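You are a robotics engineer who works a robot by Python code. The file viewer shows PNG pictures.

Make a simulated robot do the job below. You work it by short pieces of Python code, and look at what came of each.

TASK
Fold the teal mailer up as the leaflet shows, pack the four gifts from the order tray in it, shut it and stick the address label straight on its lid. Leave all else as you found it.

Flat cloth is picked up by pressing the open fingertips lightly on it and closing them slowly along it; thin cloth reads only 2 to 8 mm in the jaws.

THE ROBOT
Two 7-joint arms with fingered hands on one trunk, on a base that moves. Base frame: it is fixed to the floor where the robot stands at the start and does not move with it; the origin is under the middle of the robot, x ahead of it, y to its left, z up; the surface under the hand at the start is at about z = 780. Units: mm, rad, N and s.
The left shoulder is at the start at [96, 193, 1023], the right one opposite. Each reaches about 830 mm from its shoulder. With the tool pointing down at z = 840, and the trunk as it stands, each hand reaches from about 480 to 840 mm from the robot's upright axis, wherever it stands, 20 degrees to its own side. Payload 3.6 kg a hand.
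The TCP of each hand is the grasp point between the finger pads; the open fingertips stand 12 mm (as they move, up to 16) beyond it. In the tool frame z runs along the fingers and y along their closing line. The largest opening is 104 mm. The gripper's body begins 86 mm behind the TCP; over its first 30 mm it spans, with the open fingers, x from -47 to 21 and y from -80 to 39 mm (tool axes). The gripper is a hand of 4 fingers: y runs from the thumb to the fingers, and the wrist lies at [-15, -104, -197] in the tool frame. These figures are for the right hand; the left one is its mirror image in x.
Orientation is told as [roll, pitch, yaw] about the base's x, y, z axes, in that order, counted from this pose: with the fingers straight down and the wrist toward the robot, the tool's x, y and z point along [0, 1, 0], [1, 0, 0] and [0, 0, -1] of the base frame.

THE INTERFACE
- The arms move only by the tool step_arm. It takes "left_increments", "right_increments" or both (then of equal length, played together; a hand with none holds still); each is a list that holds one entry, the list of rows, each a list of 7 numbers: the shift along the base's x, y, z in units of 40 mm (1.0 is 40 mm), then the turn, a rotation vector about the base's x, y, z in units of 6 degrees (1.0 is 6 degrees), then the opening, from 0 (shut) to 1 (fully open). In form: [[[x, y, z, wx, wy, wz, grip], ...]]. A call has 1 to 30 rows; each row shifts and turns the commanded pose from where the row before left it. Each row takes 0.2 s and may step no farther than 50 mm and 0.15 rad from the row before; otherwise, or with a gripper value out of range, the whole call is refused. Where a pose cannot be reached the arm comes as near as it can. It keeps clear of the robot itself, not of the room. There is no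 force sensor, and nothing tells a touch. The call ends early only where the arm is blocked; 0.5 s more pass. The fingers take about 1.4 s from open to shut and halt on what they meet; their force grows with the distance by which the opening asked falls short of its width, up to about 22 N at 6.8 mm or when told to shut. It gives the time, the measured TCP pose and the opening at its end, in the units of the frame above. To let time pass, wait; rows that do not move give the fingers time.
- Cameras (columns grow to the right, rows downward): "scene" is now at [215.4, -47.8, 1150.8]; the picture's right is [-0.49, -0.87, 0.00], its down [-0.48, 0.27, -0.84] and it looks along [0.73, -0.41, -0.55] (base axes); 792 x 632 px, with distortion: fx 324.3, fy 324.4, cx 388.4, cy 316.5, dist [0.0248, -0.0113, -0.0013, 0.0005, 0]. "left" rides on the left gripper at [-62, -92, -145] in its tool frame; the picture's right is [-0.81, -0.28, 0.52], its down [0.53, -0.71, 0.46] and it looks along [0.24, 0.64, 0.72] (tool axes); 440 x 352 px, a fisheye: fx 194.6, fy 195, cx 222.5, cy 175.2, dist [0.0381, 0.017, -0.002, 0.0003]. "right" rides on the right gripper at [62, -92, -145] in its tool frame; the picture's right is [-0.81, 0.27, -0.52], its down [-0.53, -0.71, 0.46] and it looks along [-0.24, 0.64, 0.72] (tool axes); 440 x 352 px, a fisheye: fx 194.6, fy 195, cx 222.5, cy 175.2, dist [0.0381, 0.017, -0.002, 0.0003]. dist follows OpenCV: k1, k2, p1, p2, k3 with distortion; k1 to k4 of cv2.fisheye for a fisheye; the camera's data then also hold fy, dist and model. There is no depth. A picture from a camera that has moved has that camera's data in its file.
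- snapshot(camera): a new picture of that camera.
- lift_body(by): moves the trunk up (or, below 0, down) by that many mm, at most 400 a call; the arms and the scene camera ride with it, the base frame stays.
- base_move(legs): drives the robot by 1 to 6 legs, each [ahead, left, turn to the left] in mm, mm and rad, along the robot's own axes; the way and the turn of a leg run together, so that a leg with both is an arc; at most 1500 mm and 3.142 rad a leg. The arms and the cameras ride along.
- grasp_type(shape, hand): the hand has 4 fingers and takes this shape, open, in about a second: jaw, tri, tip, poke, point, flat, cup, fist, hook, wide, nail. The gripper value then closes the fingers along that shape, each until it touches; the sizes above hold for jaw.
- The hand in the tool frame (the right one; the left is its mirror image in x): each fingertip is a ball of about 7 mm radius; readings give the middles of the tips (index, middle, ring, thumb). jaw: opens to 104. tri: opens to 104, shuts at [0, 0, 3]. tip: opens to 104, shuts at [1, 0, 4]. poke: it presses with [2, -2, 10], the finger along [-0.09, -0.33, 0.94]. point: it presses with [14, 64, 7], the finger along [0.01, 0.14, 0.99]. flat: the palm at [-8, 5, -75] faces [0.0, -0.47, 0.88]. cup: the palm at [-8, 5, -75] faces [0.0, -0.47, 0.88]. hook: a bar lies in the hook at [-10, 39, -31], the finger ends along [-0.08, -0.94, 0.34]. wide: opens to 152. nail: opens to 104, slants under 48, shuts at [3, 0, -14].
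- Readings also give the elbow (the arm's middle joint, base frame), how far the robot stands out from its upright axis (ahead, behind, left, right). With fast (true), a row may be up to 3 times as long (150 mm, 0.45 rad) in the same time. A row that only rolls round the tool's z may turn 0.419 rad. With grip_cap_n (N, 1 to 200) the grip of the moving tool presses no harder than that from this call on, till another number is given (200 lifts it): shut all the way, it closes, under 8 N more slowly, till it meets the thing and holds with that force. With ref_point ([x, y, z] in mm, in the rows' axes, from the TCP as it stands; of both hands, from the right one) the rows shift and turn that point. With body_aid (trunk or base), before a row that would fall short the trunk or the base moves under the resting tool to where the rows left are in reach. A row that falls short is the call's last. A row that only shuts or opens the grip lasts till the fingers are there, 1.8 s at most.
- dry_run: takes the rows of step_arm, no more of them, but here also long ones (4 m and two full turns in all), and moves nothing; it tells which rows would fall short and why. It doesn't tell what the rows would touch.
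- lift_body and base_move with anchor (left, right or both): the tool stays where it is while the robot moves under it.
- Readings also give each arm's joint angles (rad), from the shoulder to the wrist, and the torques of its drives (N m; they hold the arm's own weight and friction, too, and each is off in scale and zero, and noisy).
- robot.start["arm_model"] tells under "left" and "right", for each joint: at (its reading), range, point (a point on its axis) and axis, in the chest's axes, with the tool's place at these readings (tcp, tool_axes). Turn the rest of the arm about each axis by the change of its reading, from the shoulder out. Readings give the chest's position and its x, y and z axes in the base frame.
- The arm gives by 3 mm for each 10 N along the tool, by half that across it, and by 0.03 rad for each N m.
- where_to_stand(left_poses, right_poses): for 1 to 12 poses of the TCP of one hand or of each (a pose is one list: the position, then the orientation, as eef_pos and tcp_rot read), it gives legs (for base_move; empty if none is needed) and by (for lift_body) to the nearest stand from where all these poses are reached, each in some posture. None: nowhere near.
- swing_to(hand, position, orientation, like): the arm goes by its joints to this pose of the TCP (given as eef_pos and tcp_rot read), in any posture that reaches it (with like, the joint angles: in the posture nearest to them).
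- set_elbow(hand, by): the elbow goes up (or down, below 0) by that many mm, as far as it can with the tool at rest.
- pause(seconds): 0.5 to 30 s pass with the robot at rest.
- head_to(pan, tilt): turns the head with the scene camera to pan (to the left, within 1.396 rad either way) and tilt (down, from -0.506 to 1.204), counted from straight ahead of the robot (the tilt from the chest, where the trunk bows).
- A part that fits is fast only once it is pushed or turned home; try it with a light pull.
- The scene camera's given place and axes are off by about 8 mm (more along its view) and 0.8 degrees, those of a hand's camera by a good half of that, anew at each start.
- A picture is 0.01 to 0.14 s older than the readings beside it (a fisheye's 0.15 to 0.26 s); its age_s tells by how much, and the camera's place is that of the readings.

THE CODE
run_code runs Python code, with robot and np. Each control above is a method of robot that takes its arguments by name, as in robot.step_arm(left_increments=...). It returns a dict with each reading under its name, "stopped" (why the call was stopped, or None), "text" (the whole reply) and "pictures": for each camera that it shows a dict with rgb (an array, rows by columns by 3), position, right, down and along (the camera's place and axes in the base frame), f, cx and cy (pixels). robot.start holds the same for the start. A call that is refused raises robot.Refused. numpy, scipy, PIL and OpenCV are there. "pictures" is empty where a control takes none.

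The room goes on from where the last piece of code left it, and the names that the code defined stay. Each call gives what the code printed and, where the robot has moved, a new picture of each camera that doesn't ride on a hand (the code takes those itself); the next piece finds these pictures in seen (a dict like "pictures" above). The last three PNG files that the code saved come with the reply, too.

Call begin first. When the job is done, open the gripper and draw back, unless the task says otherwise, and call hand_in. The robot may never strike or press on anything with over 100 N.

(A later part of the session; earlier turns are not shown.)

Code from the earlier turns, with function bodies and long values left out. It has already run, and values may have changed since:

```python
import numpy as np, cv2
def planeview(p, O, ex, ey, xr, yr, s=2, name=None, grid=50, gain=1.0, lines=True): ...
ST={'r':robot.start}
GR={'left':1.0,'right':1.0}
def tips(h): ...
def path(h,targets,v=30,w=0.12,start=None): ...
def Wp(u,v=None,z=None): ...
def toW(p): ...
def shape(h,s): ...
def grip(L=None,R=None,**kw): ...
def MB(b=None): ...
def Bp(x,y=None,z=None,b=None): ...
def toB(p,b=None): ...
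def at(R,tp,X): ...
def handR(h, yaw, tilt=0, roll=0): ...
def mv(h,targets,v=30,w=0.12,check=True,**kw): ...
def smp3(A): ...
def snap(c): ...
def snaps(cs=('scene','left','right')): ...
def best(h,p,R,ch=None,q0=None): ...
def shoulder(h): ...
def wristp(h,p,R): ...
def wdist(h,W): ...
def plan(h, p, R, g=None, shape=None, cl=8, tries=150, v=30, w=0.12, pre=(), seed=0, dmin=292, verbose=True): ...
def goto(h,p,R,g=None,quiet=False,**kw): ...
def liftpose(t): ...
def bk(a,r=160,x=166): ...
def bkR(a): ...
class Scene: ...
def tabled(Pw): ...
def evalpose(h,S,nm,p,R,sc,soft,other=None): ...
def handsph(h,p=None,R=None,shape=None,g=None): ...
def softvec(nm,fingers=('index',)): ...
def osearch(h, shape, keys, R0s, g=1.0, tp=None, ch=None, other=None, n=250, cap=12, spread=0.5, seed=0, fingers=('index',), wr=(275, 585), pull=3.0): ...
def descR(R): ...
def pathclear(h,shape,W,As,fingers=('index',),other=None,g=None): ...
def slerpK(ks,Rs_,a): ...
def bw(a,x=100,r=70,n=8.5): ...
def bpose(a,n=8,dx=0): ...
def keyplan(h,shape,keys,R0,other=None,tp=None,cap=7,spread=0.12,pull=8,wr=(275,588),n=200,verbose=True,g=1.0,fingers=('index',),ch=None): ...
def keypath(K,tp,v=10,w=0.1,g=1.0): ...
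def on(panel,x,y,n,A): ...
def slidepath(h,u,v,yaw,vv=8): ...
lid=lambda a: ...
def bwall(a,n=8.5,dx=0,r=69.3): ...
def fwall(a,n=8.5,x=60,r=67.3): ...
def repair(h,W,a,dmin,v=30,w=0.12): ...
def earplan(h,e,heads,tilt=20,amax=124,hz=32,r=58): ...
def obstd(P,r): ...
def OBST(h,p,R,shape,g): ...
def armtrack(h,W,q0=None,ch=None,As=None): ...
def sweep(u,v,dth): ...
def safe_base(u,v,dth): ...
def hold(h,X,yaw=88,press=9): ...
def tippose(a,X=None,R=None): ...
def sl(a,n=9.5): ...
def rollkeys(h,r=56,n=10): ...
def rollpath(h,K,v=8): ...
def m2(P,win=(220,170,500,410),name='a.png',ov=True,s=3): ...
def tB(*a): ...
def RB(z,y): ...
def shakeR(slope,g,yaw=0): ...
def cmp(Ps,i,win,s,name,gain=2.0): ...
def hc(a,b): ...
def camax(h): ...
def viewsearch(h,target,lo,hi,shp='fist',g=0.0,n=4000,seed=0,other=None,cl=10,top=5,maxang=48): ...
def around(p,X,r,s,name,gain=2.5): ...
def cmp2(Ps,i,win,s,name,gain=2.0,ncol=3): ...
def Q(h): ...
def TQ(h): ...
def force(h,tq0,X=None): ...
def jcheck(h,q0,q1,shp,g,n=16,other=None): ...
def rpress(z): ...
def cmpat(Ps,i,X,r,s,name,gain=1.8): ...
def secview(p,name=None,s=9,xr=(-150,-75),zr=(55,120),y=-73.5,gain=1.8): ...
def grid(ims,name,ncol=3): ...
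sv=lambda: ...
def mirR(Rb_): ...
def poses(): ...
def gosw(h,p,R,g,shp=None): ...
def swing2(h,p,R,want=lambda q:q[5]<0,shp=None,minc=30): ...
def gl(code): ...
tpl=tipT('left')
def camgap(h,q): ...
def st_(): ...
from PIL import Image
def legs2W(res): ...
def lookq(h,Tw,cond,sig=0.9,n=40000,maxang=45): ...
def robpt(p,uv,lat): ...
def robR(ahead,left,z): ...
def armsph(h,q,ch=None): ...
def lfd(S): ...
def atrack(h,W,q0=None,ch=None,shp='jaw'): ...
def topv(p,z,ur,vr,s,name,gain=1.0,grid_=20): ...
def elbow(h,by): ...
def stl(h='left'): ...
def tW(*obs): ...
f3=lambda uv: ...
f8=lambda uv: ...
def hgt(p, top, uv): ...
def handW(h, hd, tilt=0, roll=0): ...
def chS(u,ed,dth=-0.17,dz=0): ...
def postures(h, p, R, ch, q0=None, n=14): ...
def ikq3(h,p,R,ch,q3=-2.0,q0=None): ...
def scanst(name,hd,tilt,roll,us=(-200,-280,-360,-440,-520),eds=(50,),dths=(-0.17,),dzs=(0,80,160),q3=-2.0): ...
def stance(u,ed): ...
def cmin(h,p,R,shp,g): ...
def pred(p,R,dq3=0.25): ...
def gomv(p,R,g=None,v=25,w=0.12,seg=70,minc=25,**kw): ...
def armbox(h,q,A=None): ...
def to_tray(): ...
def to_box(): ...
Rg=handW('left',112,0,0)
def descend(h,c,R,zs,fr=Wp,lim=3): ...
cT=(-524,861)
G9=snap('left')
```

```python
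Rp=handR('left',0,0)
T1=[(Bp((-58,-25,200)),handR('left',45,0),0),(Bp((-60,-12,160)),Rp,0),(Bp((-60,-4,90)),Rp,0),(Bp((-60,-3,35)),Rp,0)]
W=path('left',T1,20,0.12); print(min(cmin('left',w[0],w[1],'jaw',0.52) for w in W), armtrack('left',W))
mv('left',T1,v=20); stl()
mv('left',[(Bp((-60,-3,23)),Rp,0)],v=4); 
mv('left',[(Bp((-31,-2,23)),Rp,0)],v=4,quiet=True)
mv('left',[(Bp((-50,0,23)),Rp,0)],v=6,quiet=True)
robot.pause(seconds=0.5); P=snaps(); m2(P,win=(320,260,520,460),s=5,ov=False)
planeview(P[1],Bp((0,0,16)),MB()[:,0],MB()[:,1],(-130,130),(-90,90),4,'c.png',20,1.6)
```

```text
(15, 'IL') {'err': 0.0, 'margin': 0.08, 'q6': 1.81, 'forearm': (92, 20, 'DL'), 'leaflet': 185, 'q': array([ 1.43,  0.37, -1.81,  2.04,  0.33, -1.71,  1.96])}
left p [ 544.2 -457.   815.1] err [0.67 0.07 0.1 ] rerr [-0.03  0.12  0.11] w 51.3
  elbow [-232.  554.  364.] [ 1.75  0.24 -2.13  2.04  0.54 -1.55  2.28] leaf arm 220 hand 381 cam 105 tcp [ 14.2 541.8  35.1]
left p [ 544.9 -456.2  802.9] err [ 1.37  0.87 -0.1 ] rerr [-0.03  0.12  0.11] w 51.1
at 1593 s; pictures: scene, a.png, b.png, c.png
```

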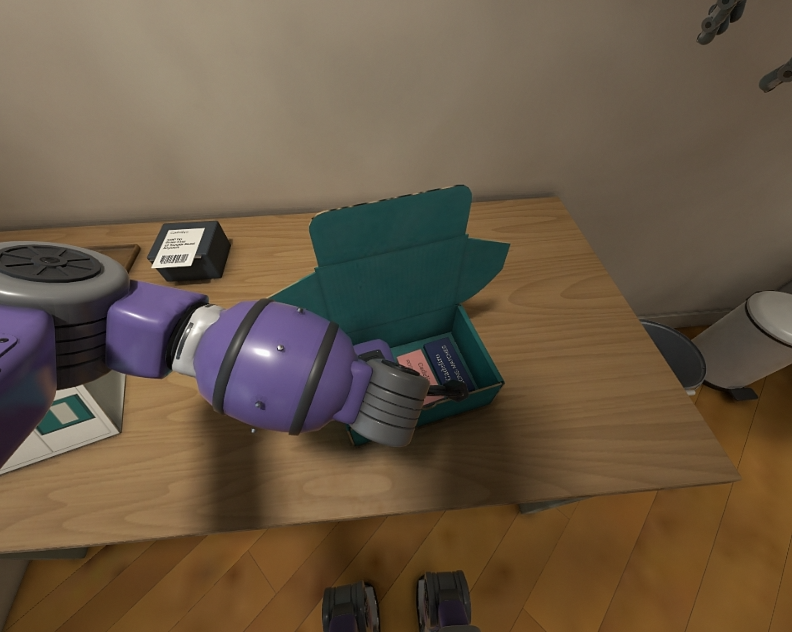

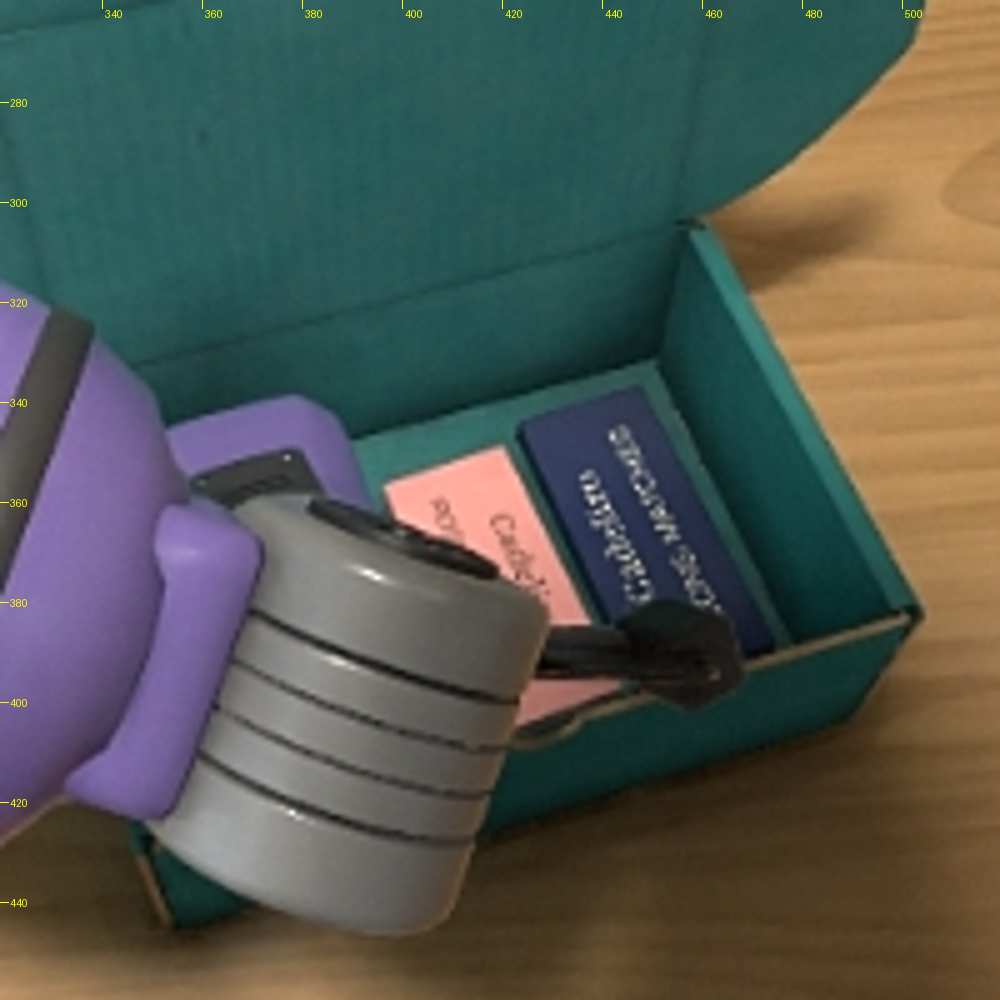

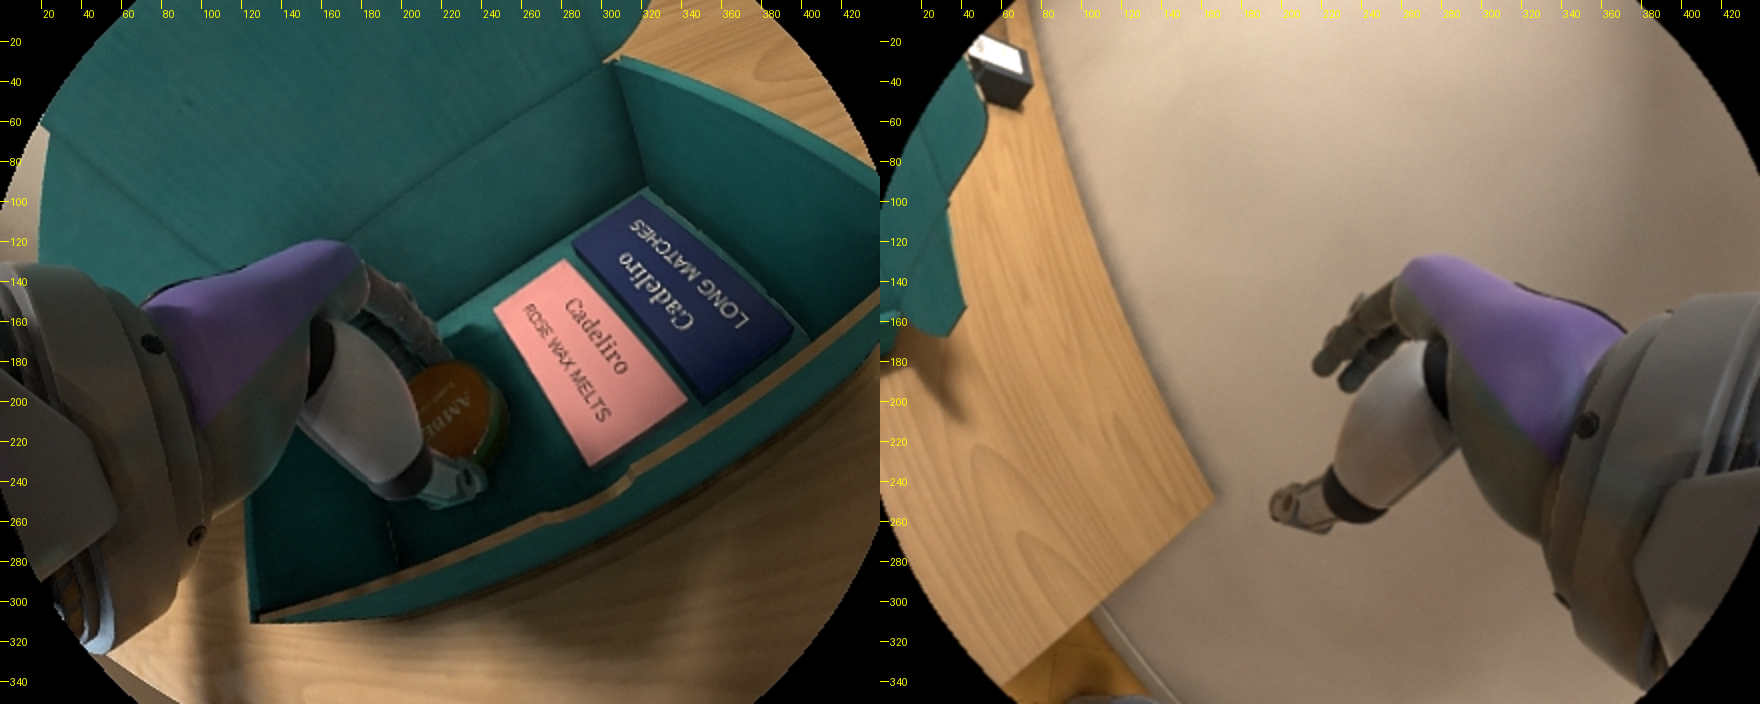

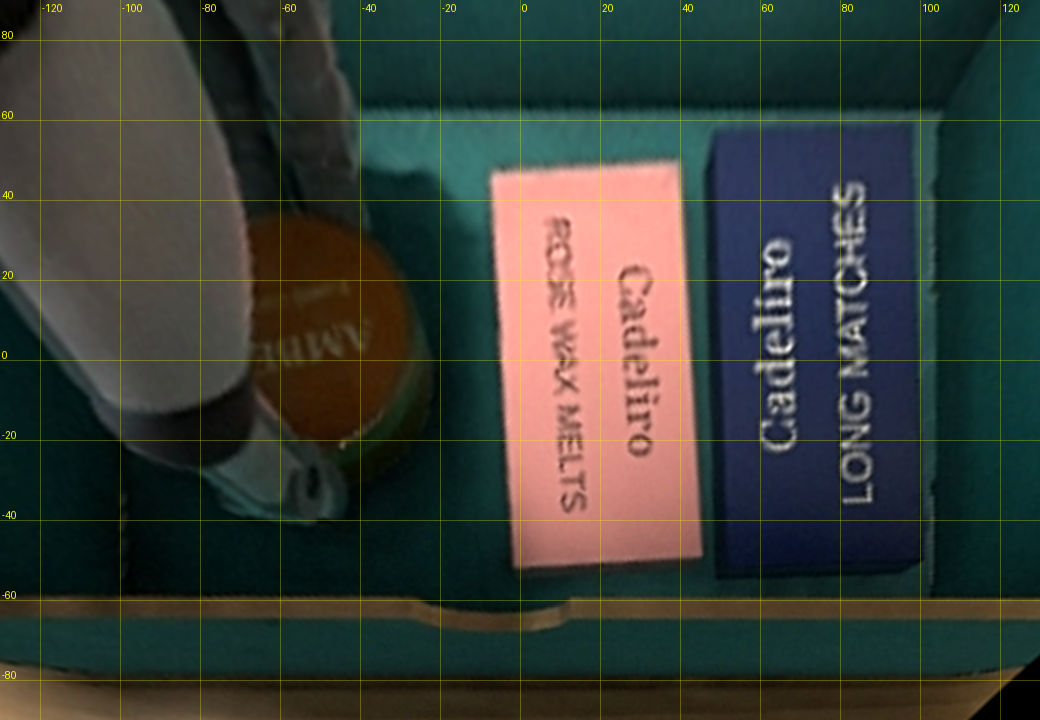

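```python
mv('left',[(Bp((-52,2,21)),Rp,0)],v=4,check=False)
grip(L=0.62)
mv('left',[(Bp((-52,0,50)),Rp,0.62)],v=8,quiet=True)
mv('left',[(Bp((-52,-5,100)),Rp,0.62),(Bp((-52,-40,170)),Rp,0.62)],v=18)
shape('left','point')
print(tpl)
for X in [(-52,-40,17),(-52,7,17),(-52,-40,90)]:
    for yaw,tilt in [(0,0),(0,-15),(0,-25),(30,-15),(60,-10),(90,0),(90,-15)]:
        R=handR('left',yaw,tilt); p=at(R,tpl,Bp(X)); b=best('left',p,R,q0=Q('left'))
        print(X,yaw,tilt,cmin('left',p,R,'point',1),armbox('left',b[0][1]),b[1])
```

```text
left p [ 548.5 -465.2  801.3] err [1.56 0.67 0.3 ] rerr [-0.05  0.07  0.11] w 50.6
left p [ 549.1 -464.4  800.7] err [ 2.16  1.47 -0.3 ] rerr [-0.03  0.12  0.11] w 63.2
left p [ 507.1 -456.9  949.5] err [ 1.41  1.08 -0.5 ] rerr [-0.05  0.07  0.22] w 64.5
[-13.3  64.2  -0.9]
(-52, -40, 17) 0 0 (-9, 'F') (96, 'SL') 0.1
(-52, -40, 17) 0 -15 (-9, 'F') (111, 'DL') 0.33
(-52, -40, 17) 0 -25 (-9, 'F') (99, 'DL') 0.38
(-52, -40, 17) 30 -15 (-8, 'F') (115, 'DL') 0.26
(-52, -40, 17) 60 -10 (-10, 'PL') (111, 'SL') 0.28
(-52, -40, 17) 90 0 (-11, 'SL') (48, 'DL') 0.08
(-52, -40, 17) 90 -15 (-9, 'PL') (49, 'DL') 0.33
(-52, 7, 17) 0 0 (-11, 'F') (93, 'SL') 0.22
(-52, 7, 17) 0 -15 (10, 'IL') (93, 'DL') 0.42
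(-52, 7, 17) 0 -25 (10, 'IL') (79, 'DL') 0.49
(-52, 7, 17) 30 -15 (-8, 'FL') (95, 'DL') 0.36
(-52, 7, 17) 60 -10 (-10, 'PL') (68, 'DL') 0.41
(-52, 7, 17) 90 0 (-11, 'SL') (8, 'DL') 0.02
(-52, 7, 17) 90 -15 (-9, 'PL') (8, 'DL') 0.44
(-52, -40, 90) 0 0 (25, 'F') (122, 'DL') 0.05
(-52, -40, 90) 0 -15 (30, '') (122, 'T') 0.19
(-52, -40, 90) 0 -25 (30, '') (110, 'T') 0.25
(-52, -40, 90) 30 -15 (30, '') (143, 'T') 0.11
(-52, -40, 90) 60 -10 (30, '') (135, 'T') 0.13
(-52, -40, 90) 90 0 (28, 'PL') (78, 'DL') 0.08
(-52, -40, 90) 90 -15 (30, '') (69, 'T') 0.35
at 1599 s; pictures: scene
```

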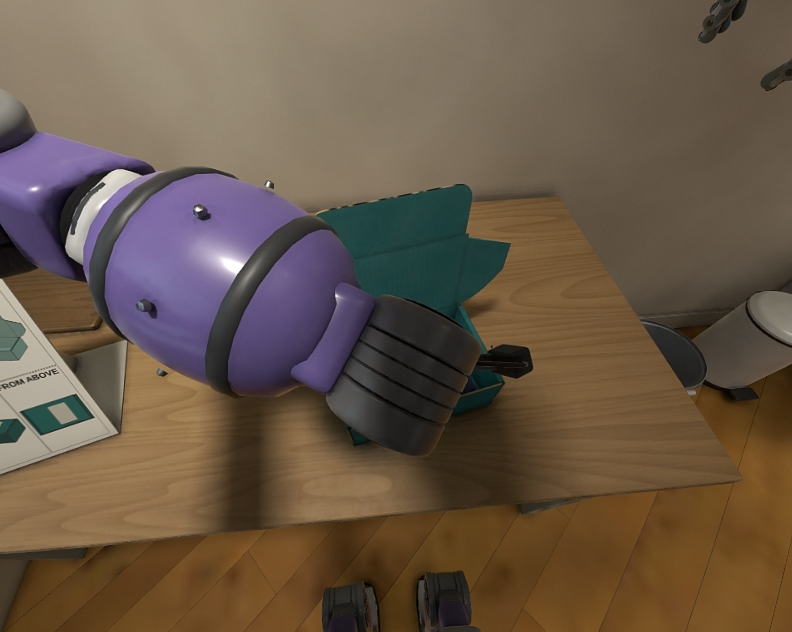

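```python
res=[]
for shp,tp,g in [('point',tpl,1),('poke',np.array([-2,-2,3.]),1),('tip',np.array([-3,7,4.]),0)]:
    for yaw in (-40,-20,0,20,45,70,90):
        for tilt in (-50,-40,-30,-20,-10,0):
            for roll in (-15,0,15):
                R=handR('left',yaw,tilt,roll); c=[cmin('left',at(R,tp,Bp(X)),R,shp,g)[0] for X in [(-52,-42,17),(-52,7,17),(-52,-42,60)]]
                if min(c)>=8:
                    b=[best('left',at(R,tp,Bp(X)),R,q0=Q('left')) for X in [(-52,-42,17),(-52,7,17)]]
                    res.append((min(c),shp,yaw,tilt,roll,min(x[1] for x in b),min(armbox('left',x[0][1])[0] for x in b),max(x[0][0] for x in b)))
res.sort(key=lambda x:-min(x[0],x[6])); 
for x in res[:20]: print(x)
```

```text
(14, 'tip', 70, -10, 0, 0.47, 32, np.float64(0.0))
(13, 'tip', -40, -10, -15, 0.21, 34, np.float64(0.0))
(11, 'tip', 70, -50, -15, 0.38, 20, np.float64(0.0))
(10, 'tip', 70, -40, -15, 0.48, 26, np.float64(0.0))
(10, 'tip', 70, -20, 0, 0.57, 20, np.float64(0.0))
(10, 'tip', 70, 0, 0, 0.41, 43, np.float64(0.0))
(9, 'tip', 0, -20, 0, 0.52, 52, np.float64(0.0))
(8, 'poke', 70, -20, 0, 0.58, 17, np.float64(0.0))
(8, 'tip', 0, -20, -15, 0.38, 34, np.float64(0.0))
(8, 'tip', 45, -30, -15, 0.56, 30, np.float64(0.0))
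(10, 'poke', 90, -20, 0, 0.49, 7, np.float64(0.0))
(9, 'tip', 90, -30, 0, 0.57, 7, np.float64(0.0))
(10, 'poke', 90, -30, 0, 0.57, 6, np.float64(0.0))
(9, 'poke', 90, -10, 0, 0.24, 6, np.float64(0.0))
(9, 'tip', 90, -20, 0, 0.48, 6, np.float64(0.0))
(9, 'tip', 90, -10, 0, 0.25, 6, np.float64(0.0))
(9, 'poke', 90, -50, 0, 0.4, 5, np.float64(0.0))
(8, 'tip', 90, -50, 0, 0.42, 4, np.float64(0.0))
(10, 'poke', 90, -40, 0, 0.52, 1, np.float64(0.0))
(9, 'tip', 90, -40, 0, 0.54, 1, np.float64(0.0))
at 1599 s; pictures: none, as the robot has not moved
```

```python
R=handR('left',72,-8); tp=np.array([-3,0,3.5])
K=[(-48,-42,150),(-48,-42,70),(-48,-42,17),(-50,6,17),(-50,-10,20),(-48,-25,150)]
print([cmin('left',at(R,tp,Bp(X)),R,'tip',0) for X in K])
shape('left','tip'); grip(L=0.0,grip_cap_n=6); print(ST['r']['left_fingertips'])
mv('left',[(at(R,tp,Bp((-48,-42,160))),R,0)],v=25)
mv('left',[(at(R,tp,Bp(K[1])),R,0),(at(R,tp,Bp((-48,-42,35))),R,0)],v=15); print(armbox('left',Q('left')),[toB(t).round() for t in tips('left')])
robot.pause(seconds=0.5); P=snaps(); m2(P,win=(320,260,520,460),s=5,ov=False)
```

```text
[(30, ''), (26, 'F'), (16, 'F'), (16, 'LID'), (30, 'IL'), (30, '')]
left p [ 507.1 -456.8  949.4] err [ 1.41  1.18 -0.6 ] rerr [-0.03  0.12  0.11] w 0.0
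[[-2.3, 4.8, 4.3], [8.8, -3.9, -47.7], [25.3, -7.4, -55.5], [0.3, -7.6, 4.7]]
left p [ 507.5 -461.1  943.7] err [1.49 0.54 0.23] rerr [-0.25 -0.15  0.01] w 0.0
left p [ 506.9 -460.   816.5] err [ 0.89  1.64 -1.97] rerr [-0.04 -0.    0.2 ] w 0.0
(80, 'DL') [array([-49., -40.,  33.]), array([-51., -30.,  87.]), array([-56., -14.,  95.]), array([-59., -41.,  35.])]
at 1610 s; pictures: scene, a.png, b.png
```

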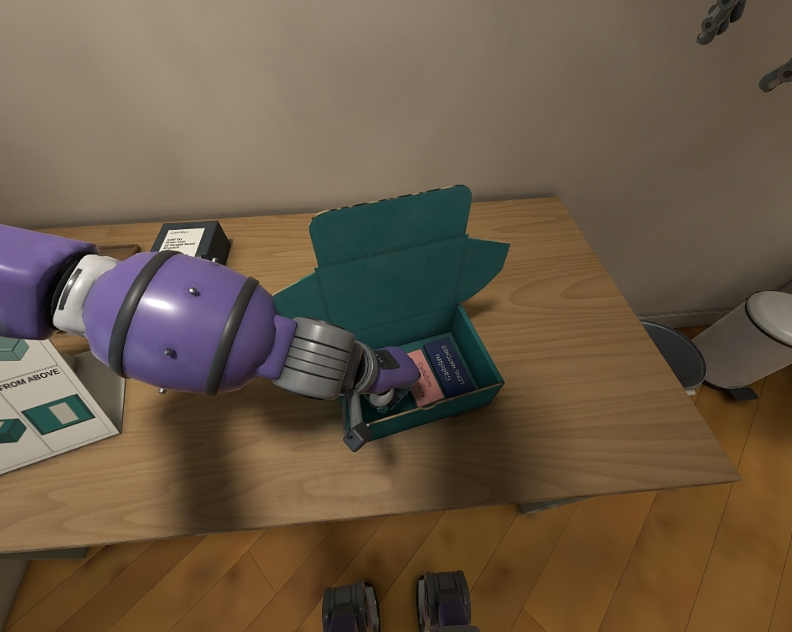

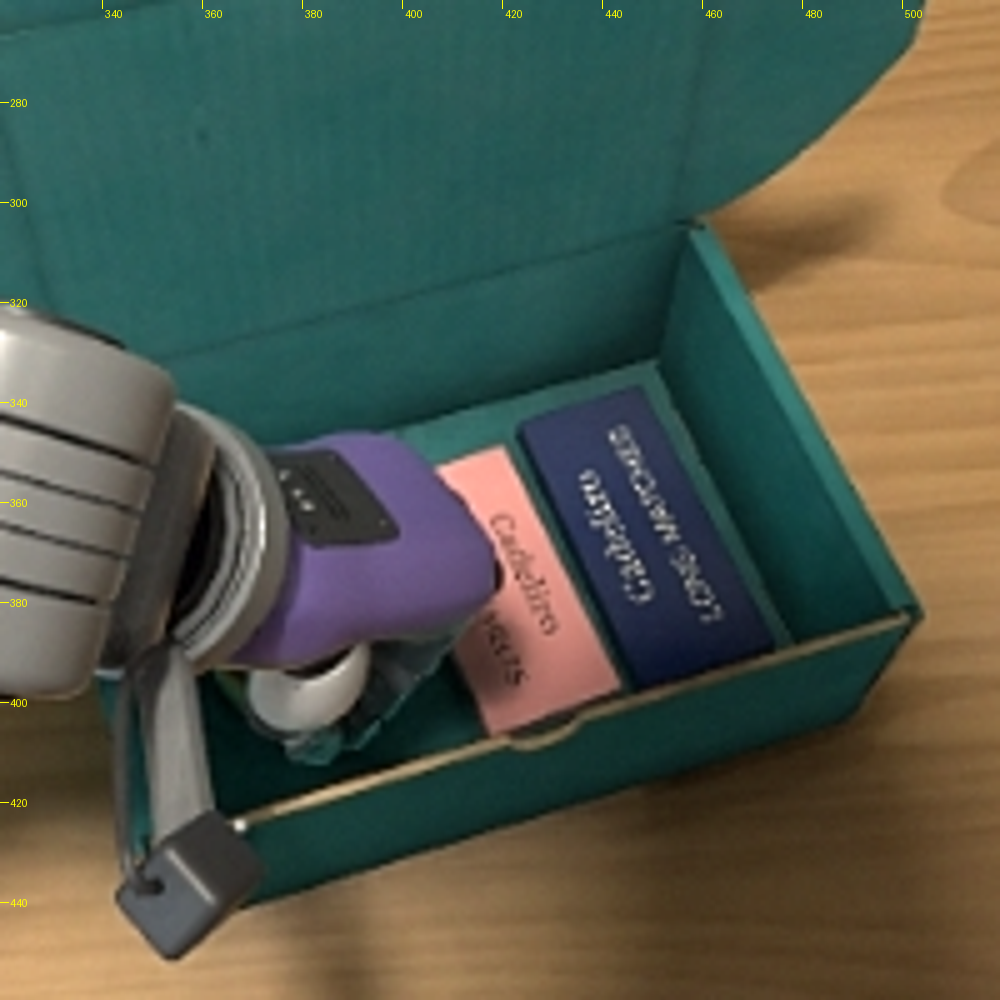

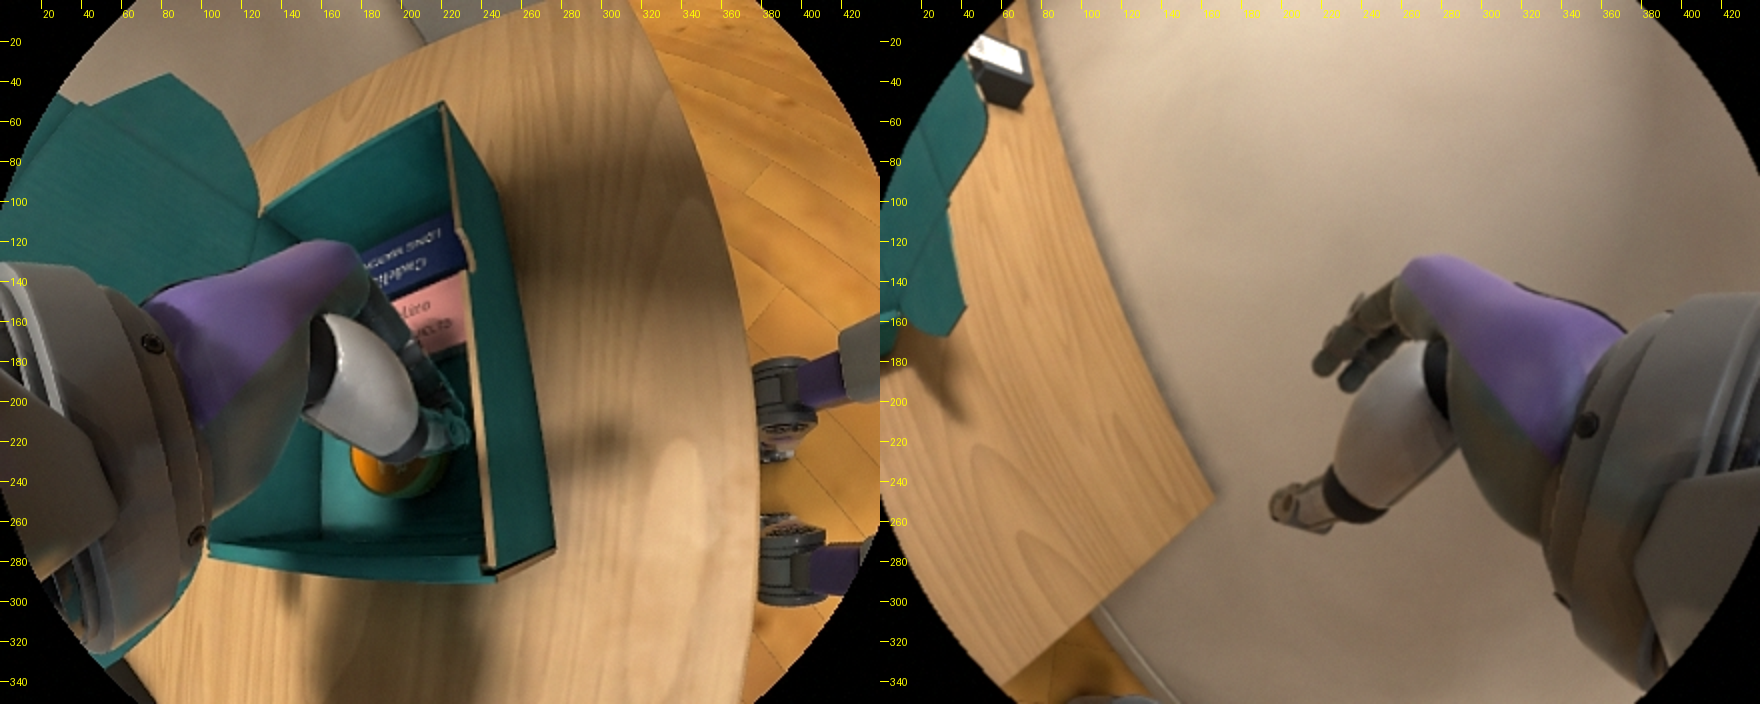

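```python
mv('left',[(at(R,tp,Bp((-46,-42,18))),R,0)],v=6,quiet=True)
mv('left',[(at(R,tp,Bp((-46,3,18))),R,0)],v=5); print(armbox('left',Q('left')))
mv('left',[(at(R,tp,Bp((-46,-15,22))),R,0),(at(R,tp,Bp((-46,-25,150))),R,0)],v=15,quiet=True)
mv('left',[(Bp((-100,-30,190)),handR('left',20,-20),0)],v=25,quiet=True)
shape('left','jaw')
robot.pause(seconds=0.5); P=snaps(); m2(P,win=(320,260,520,460),s=5,ov=False)
planeview(P[1],Bp((0,0,20)),MB()[:,0],MB()[:,1],(-130,130),(-90,90),4,'c.png',20,1.6)
```

```text
left p [ 551.2 -469.1  802.1] err [1.37 2.96 0.63] rerr [-0.15 -0.02  0.14] w 0.0
(35, 'DL')
at 1622 s; pictures: scene, a.png, b.png, c.png
```

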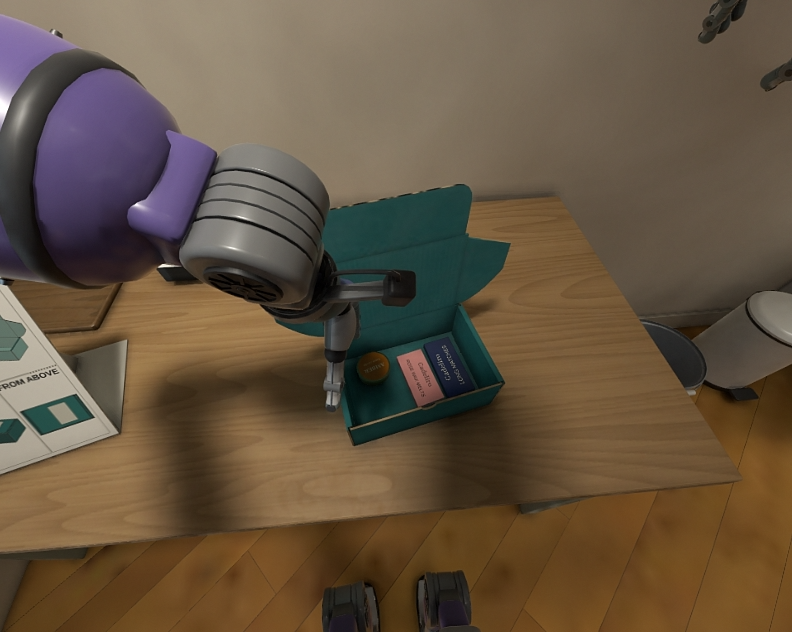

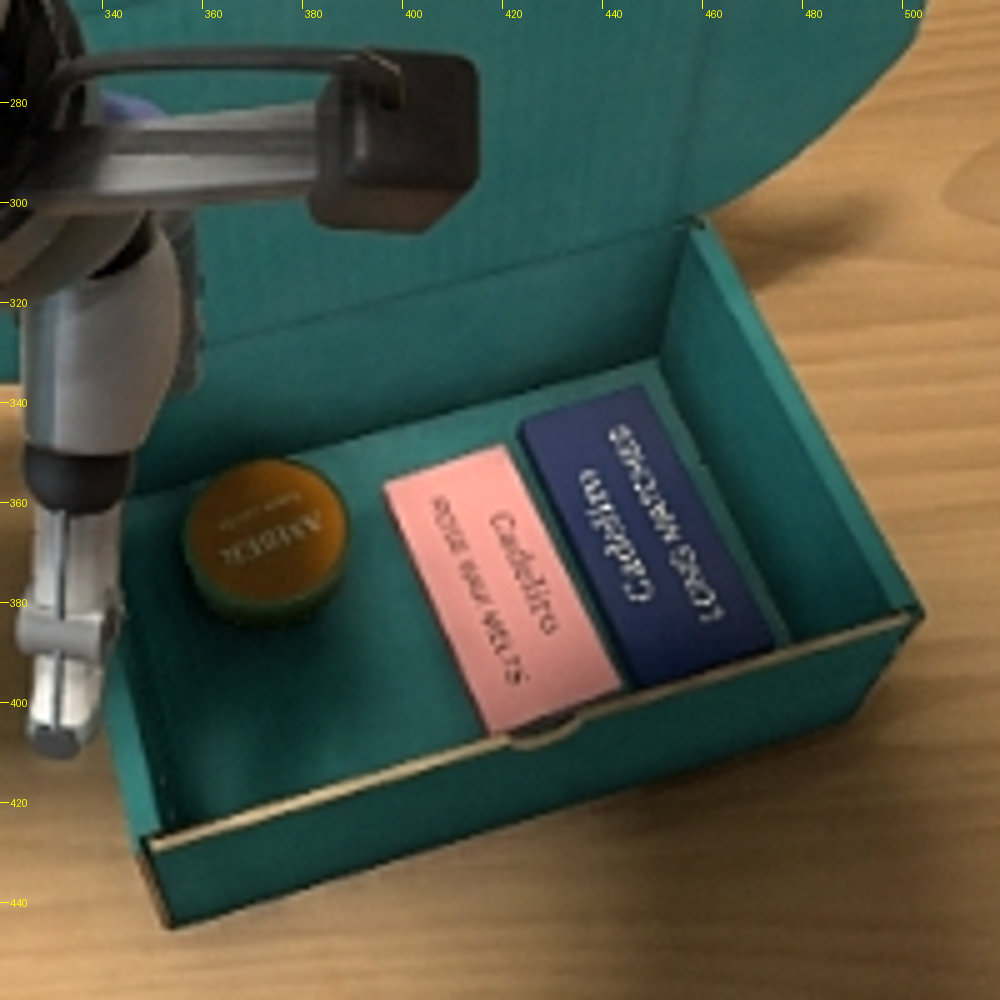

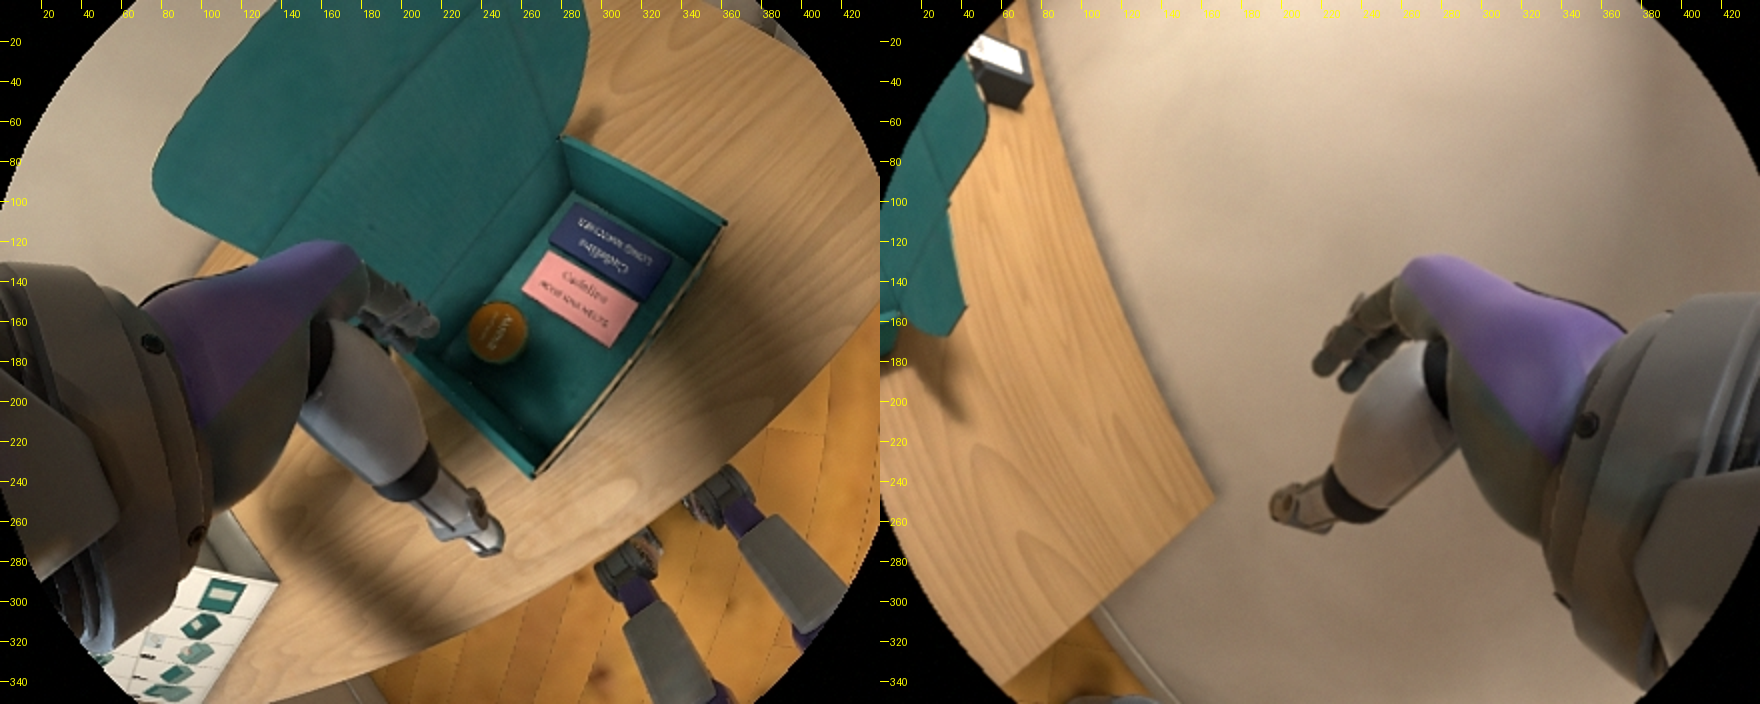

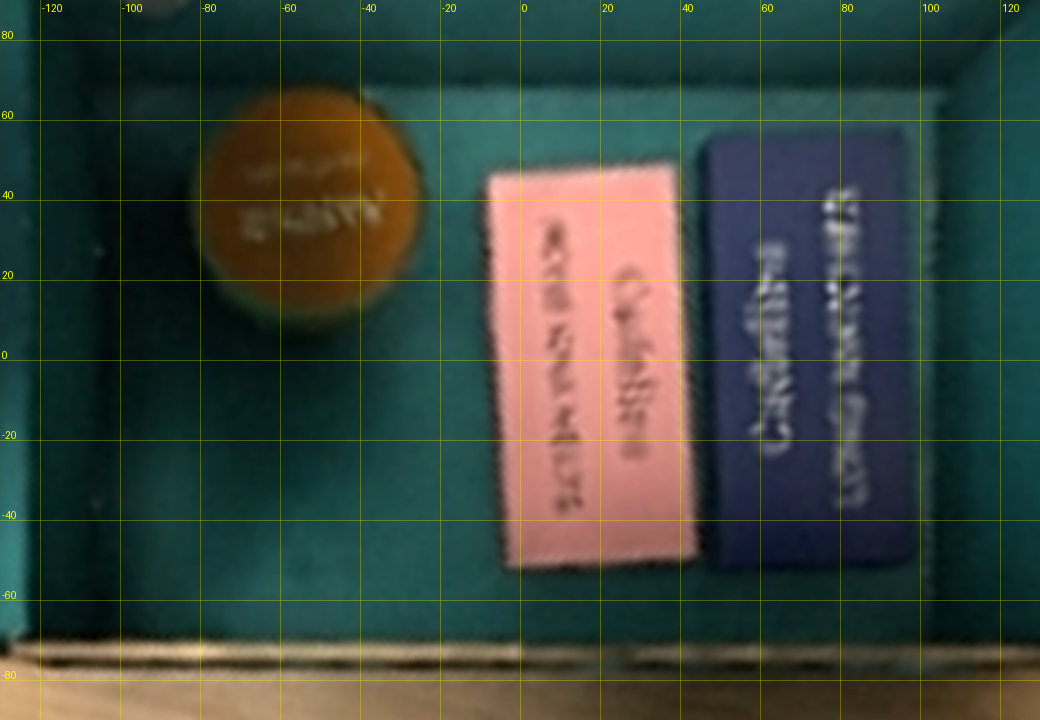

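```python
GR['left']=1
mv('left',[(Bp((-60,-45,220)),handR('left',70,0),0.6)],v=30,quiet=True)
to_tray()
shape('left','tip'); grip(L=0.0,grip_cap_n=6)
Rg=handW('left',98,0,0); tp=np.array([-1,-1.4,4.5])
X0=Wp(-727,868,60)
print(pred(at(Rg,tp,Wp(-727,868,22)),Rg))
gomv(at(Rg,tp,Wp(-715,910,220)),Rg,0)
gomv(at(Rg,tp,X0),Rg,0)
robot.pause(seconds=0.5); G9=snap('left')
topv(G9,20,(-800,-620),(830,1000),6,'b.png',1.3); print([toW(t).round(1) for t in tips('left')])
Image.fromarray(G9['rgb']).resize((1320,1056),Image.LANCZOS).save('a.png')
```

```text
elbow None [-414.  433.  624.] [ 2.96  0.8  -2.52  1.76  2.62 -0.84 -0.77] leaf 318 cam 45
sweep {'left': (101, 112), 'right': (92, 354)}
base None [451.4, 154.5, -0.382]
sweep {'left': (374, 154), 'right': (143, 343)}
base None [523.0, 137.3, -0.383]
  elbow [-926.  666.  624.] [ 2.95  0.8  -2.51  1.76  2.62 -0.85 -0.77] leaf arm 217 hand 214 cam 45 tcp [-642.7  903.   384.1]
left p [1036.1  108.7 1164.1] err [-3.2  0.4 -0.5] rerr [-0.11 -0.01 -0.  ] w 0.1
([(81, 0.05, 61), (72, 0.3, 56)], 128)
  elbow [-970.  701.  485.] [ 2.31  1.05 -2.1   1.62  2.37 -1.06 -1.28] leaf arm 165 hand 178 cam 25 tcp [-712.6  908.9  224. ]
  elbow [-973.  699.  420.] [ 1.9   1.07 -2.09  1.62  2.3  -0.76 -1.48] leaf arm 76 hand 109 cam 48 tcp [-723.8  865.4   65.3]
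[array([-721.2,  862.3,   60.9]), array([-724.6,  873.3,  124.2]), array([-725.8,  891. ,  131.4]), array([-731.3,  866.5,   62.4])]
at 1649 s; pictures: scene, b.png, a.png
```

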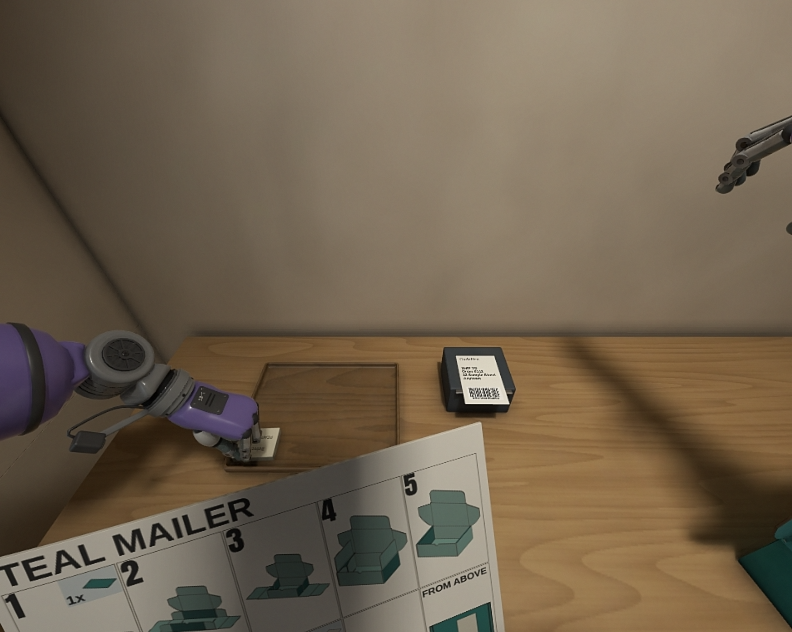

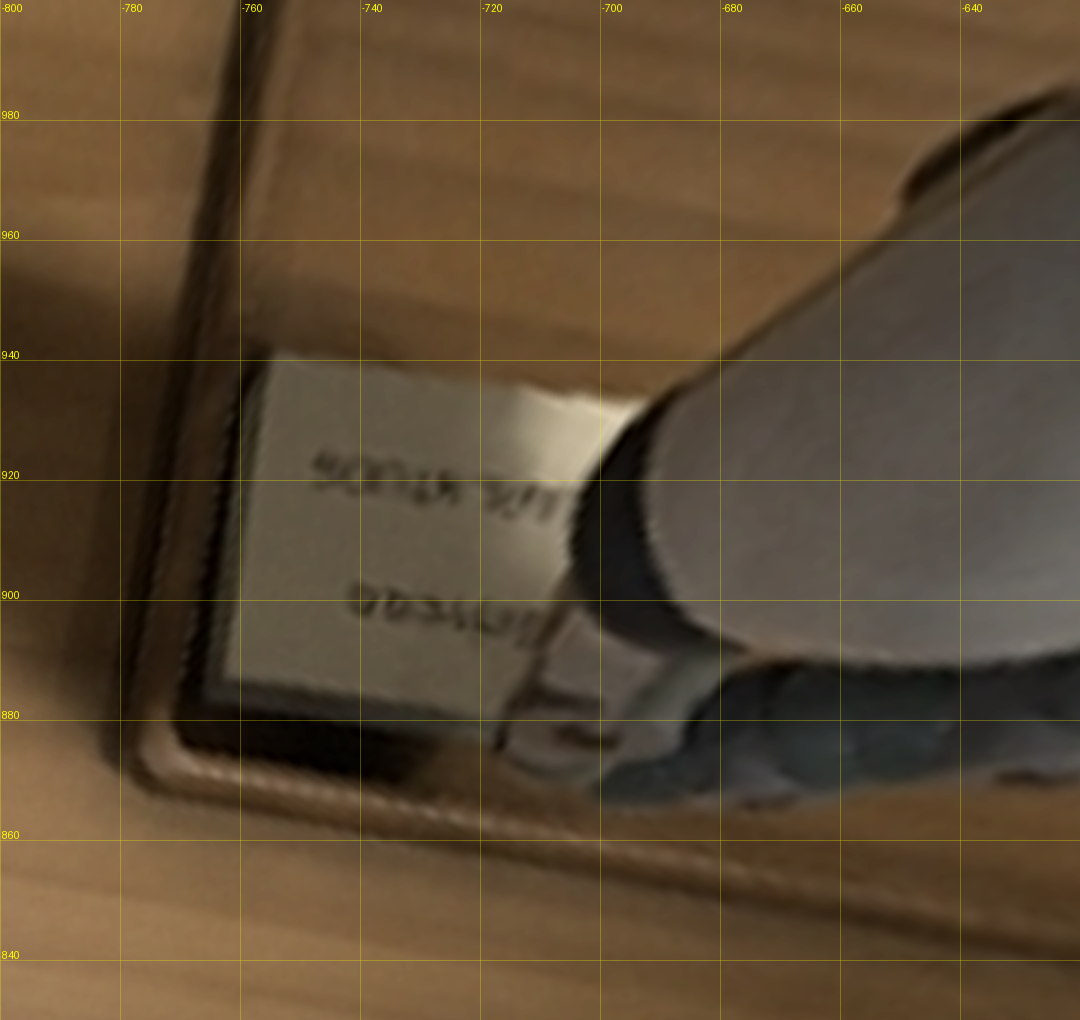

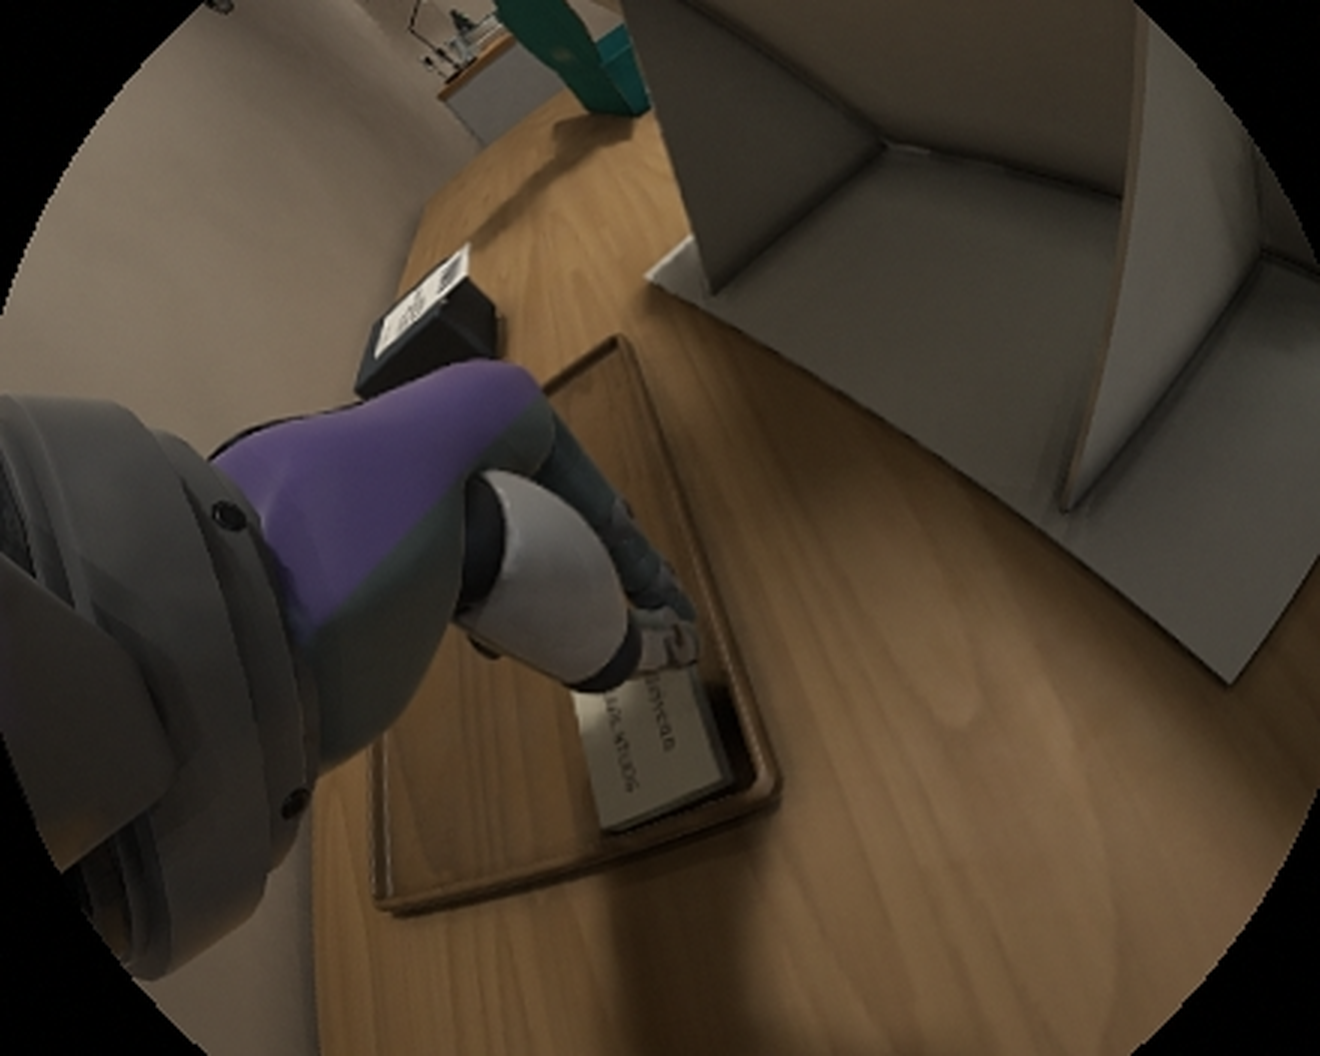

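```python
def tipmid(): t=tips('left'); return (toW(t[0])+toW(t[3]))/2
c=np.array([-727,876.])
gomv(at(Rg,tp,Wp(*c,31)),Rg,0,v=8); print(tipmid())
c=c+(np.array([-726,873.5])-tipmid()[:2]); 
tq0=TQ('left')
for z in (29,25,22,19,17):
    mv('left',[(at(Rg,tp,Wp(*c,z)),Rg,0)],v=4,check=False,quiet=True); print(z,tipmid().round(1),force('left',tq0))
robot.pause(seconds=0.5); G9=snap('left')
topv(G9,20,(-800,-620),(830,1000),6,'b.png',1.3)
```

```text
elbow [-957.  707.  402.] [ 1.8   1.01 -2.04  1.52  2.33 -0.75 -1.56] leaf arm 71 hand 129 cam 50 tcp [-725.2  874.1   35.9]
[-727.61  873.08   32.25]
29 [-725.8  873.4   30.5] [ 0.   0.6 -0.7]
25 [-726.2  872.3   25. ] [-0.1  0.5  0.2]
22 [-724.9  872.1   23.6] [-1.7 -0.  -0.5]
19 [-725.2  872.8   23.8] [-1.8  2.2 -9.2]
17 [-726.7  876.2   18.6] [-0.9 -1.6 -1.9]
at 1654 s; pictures: scene, b.png
```

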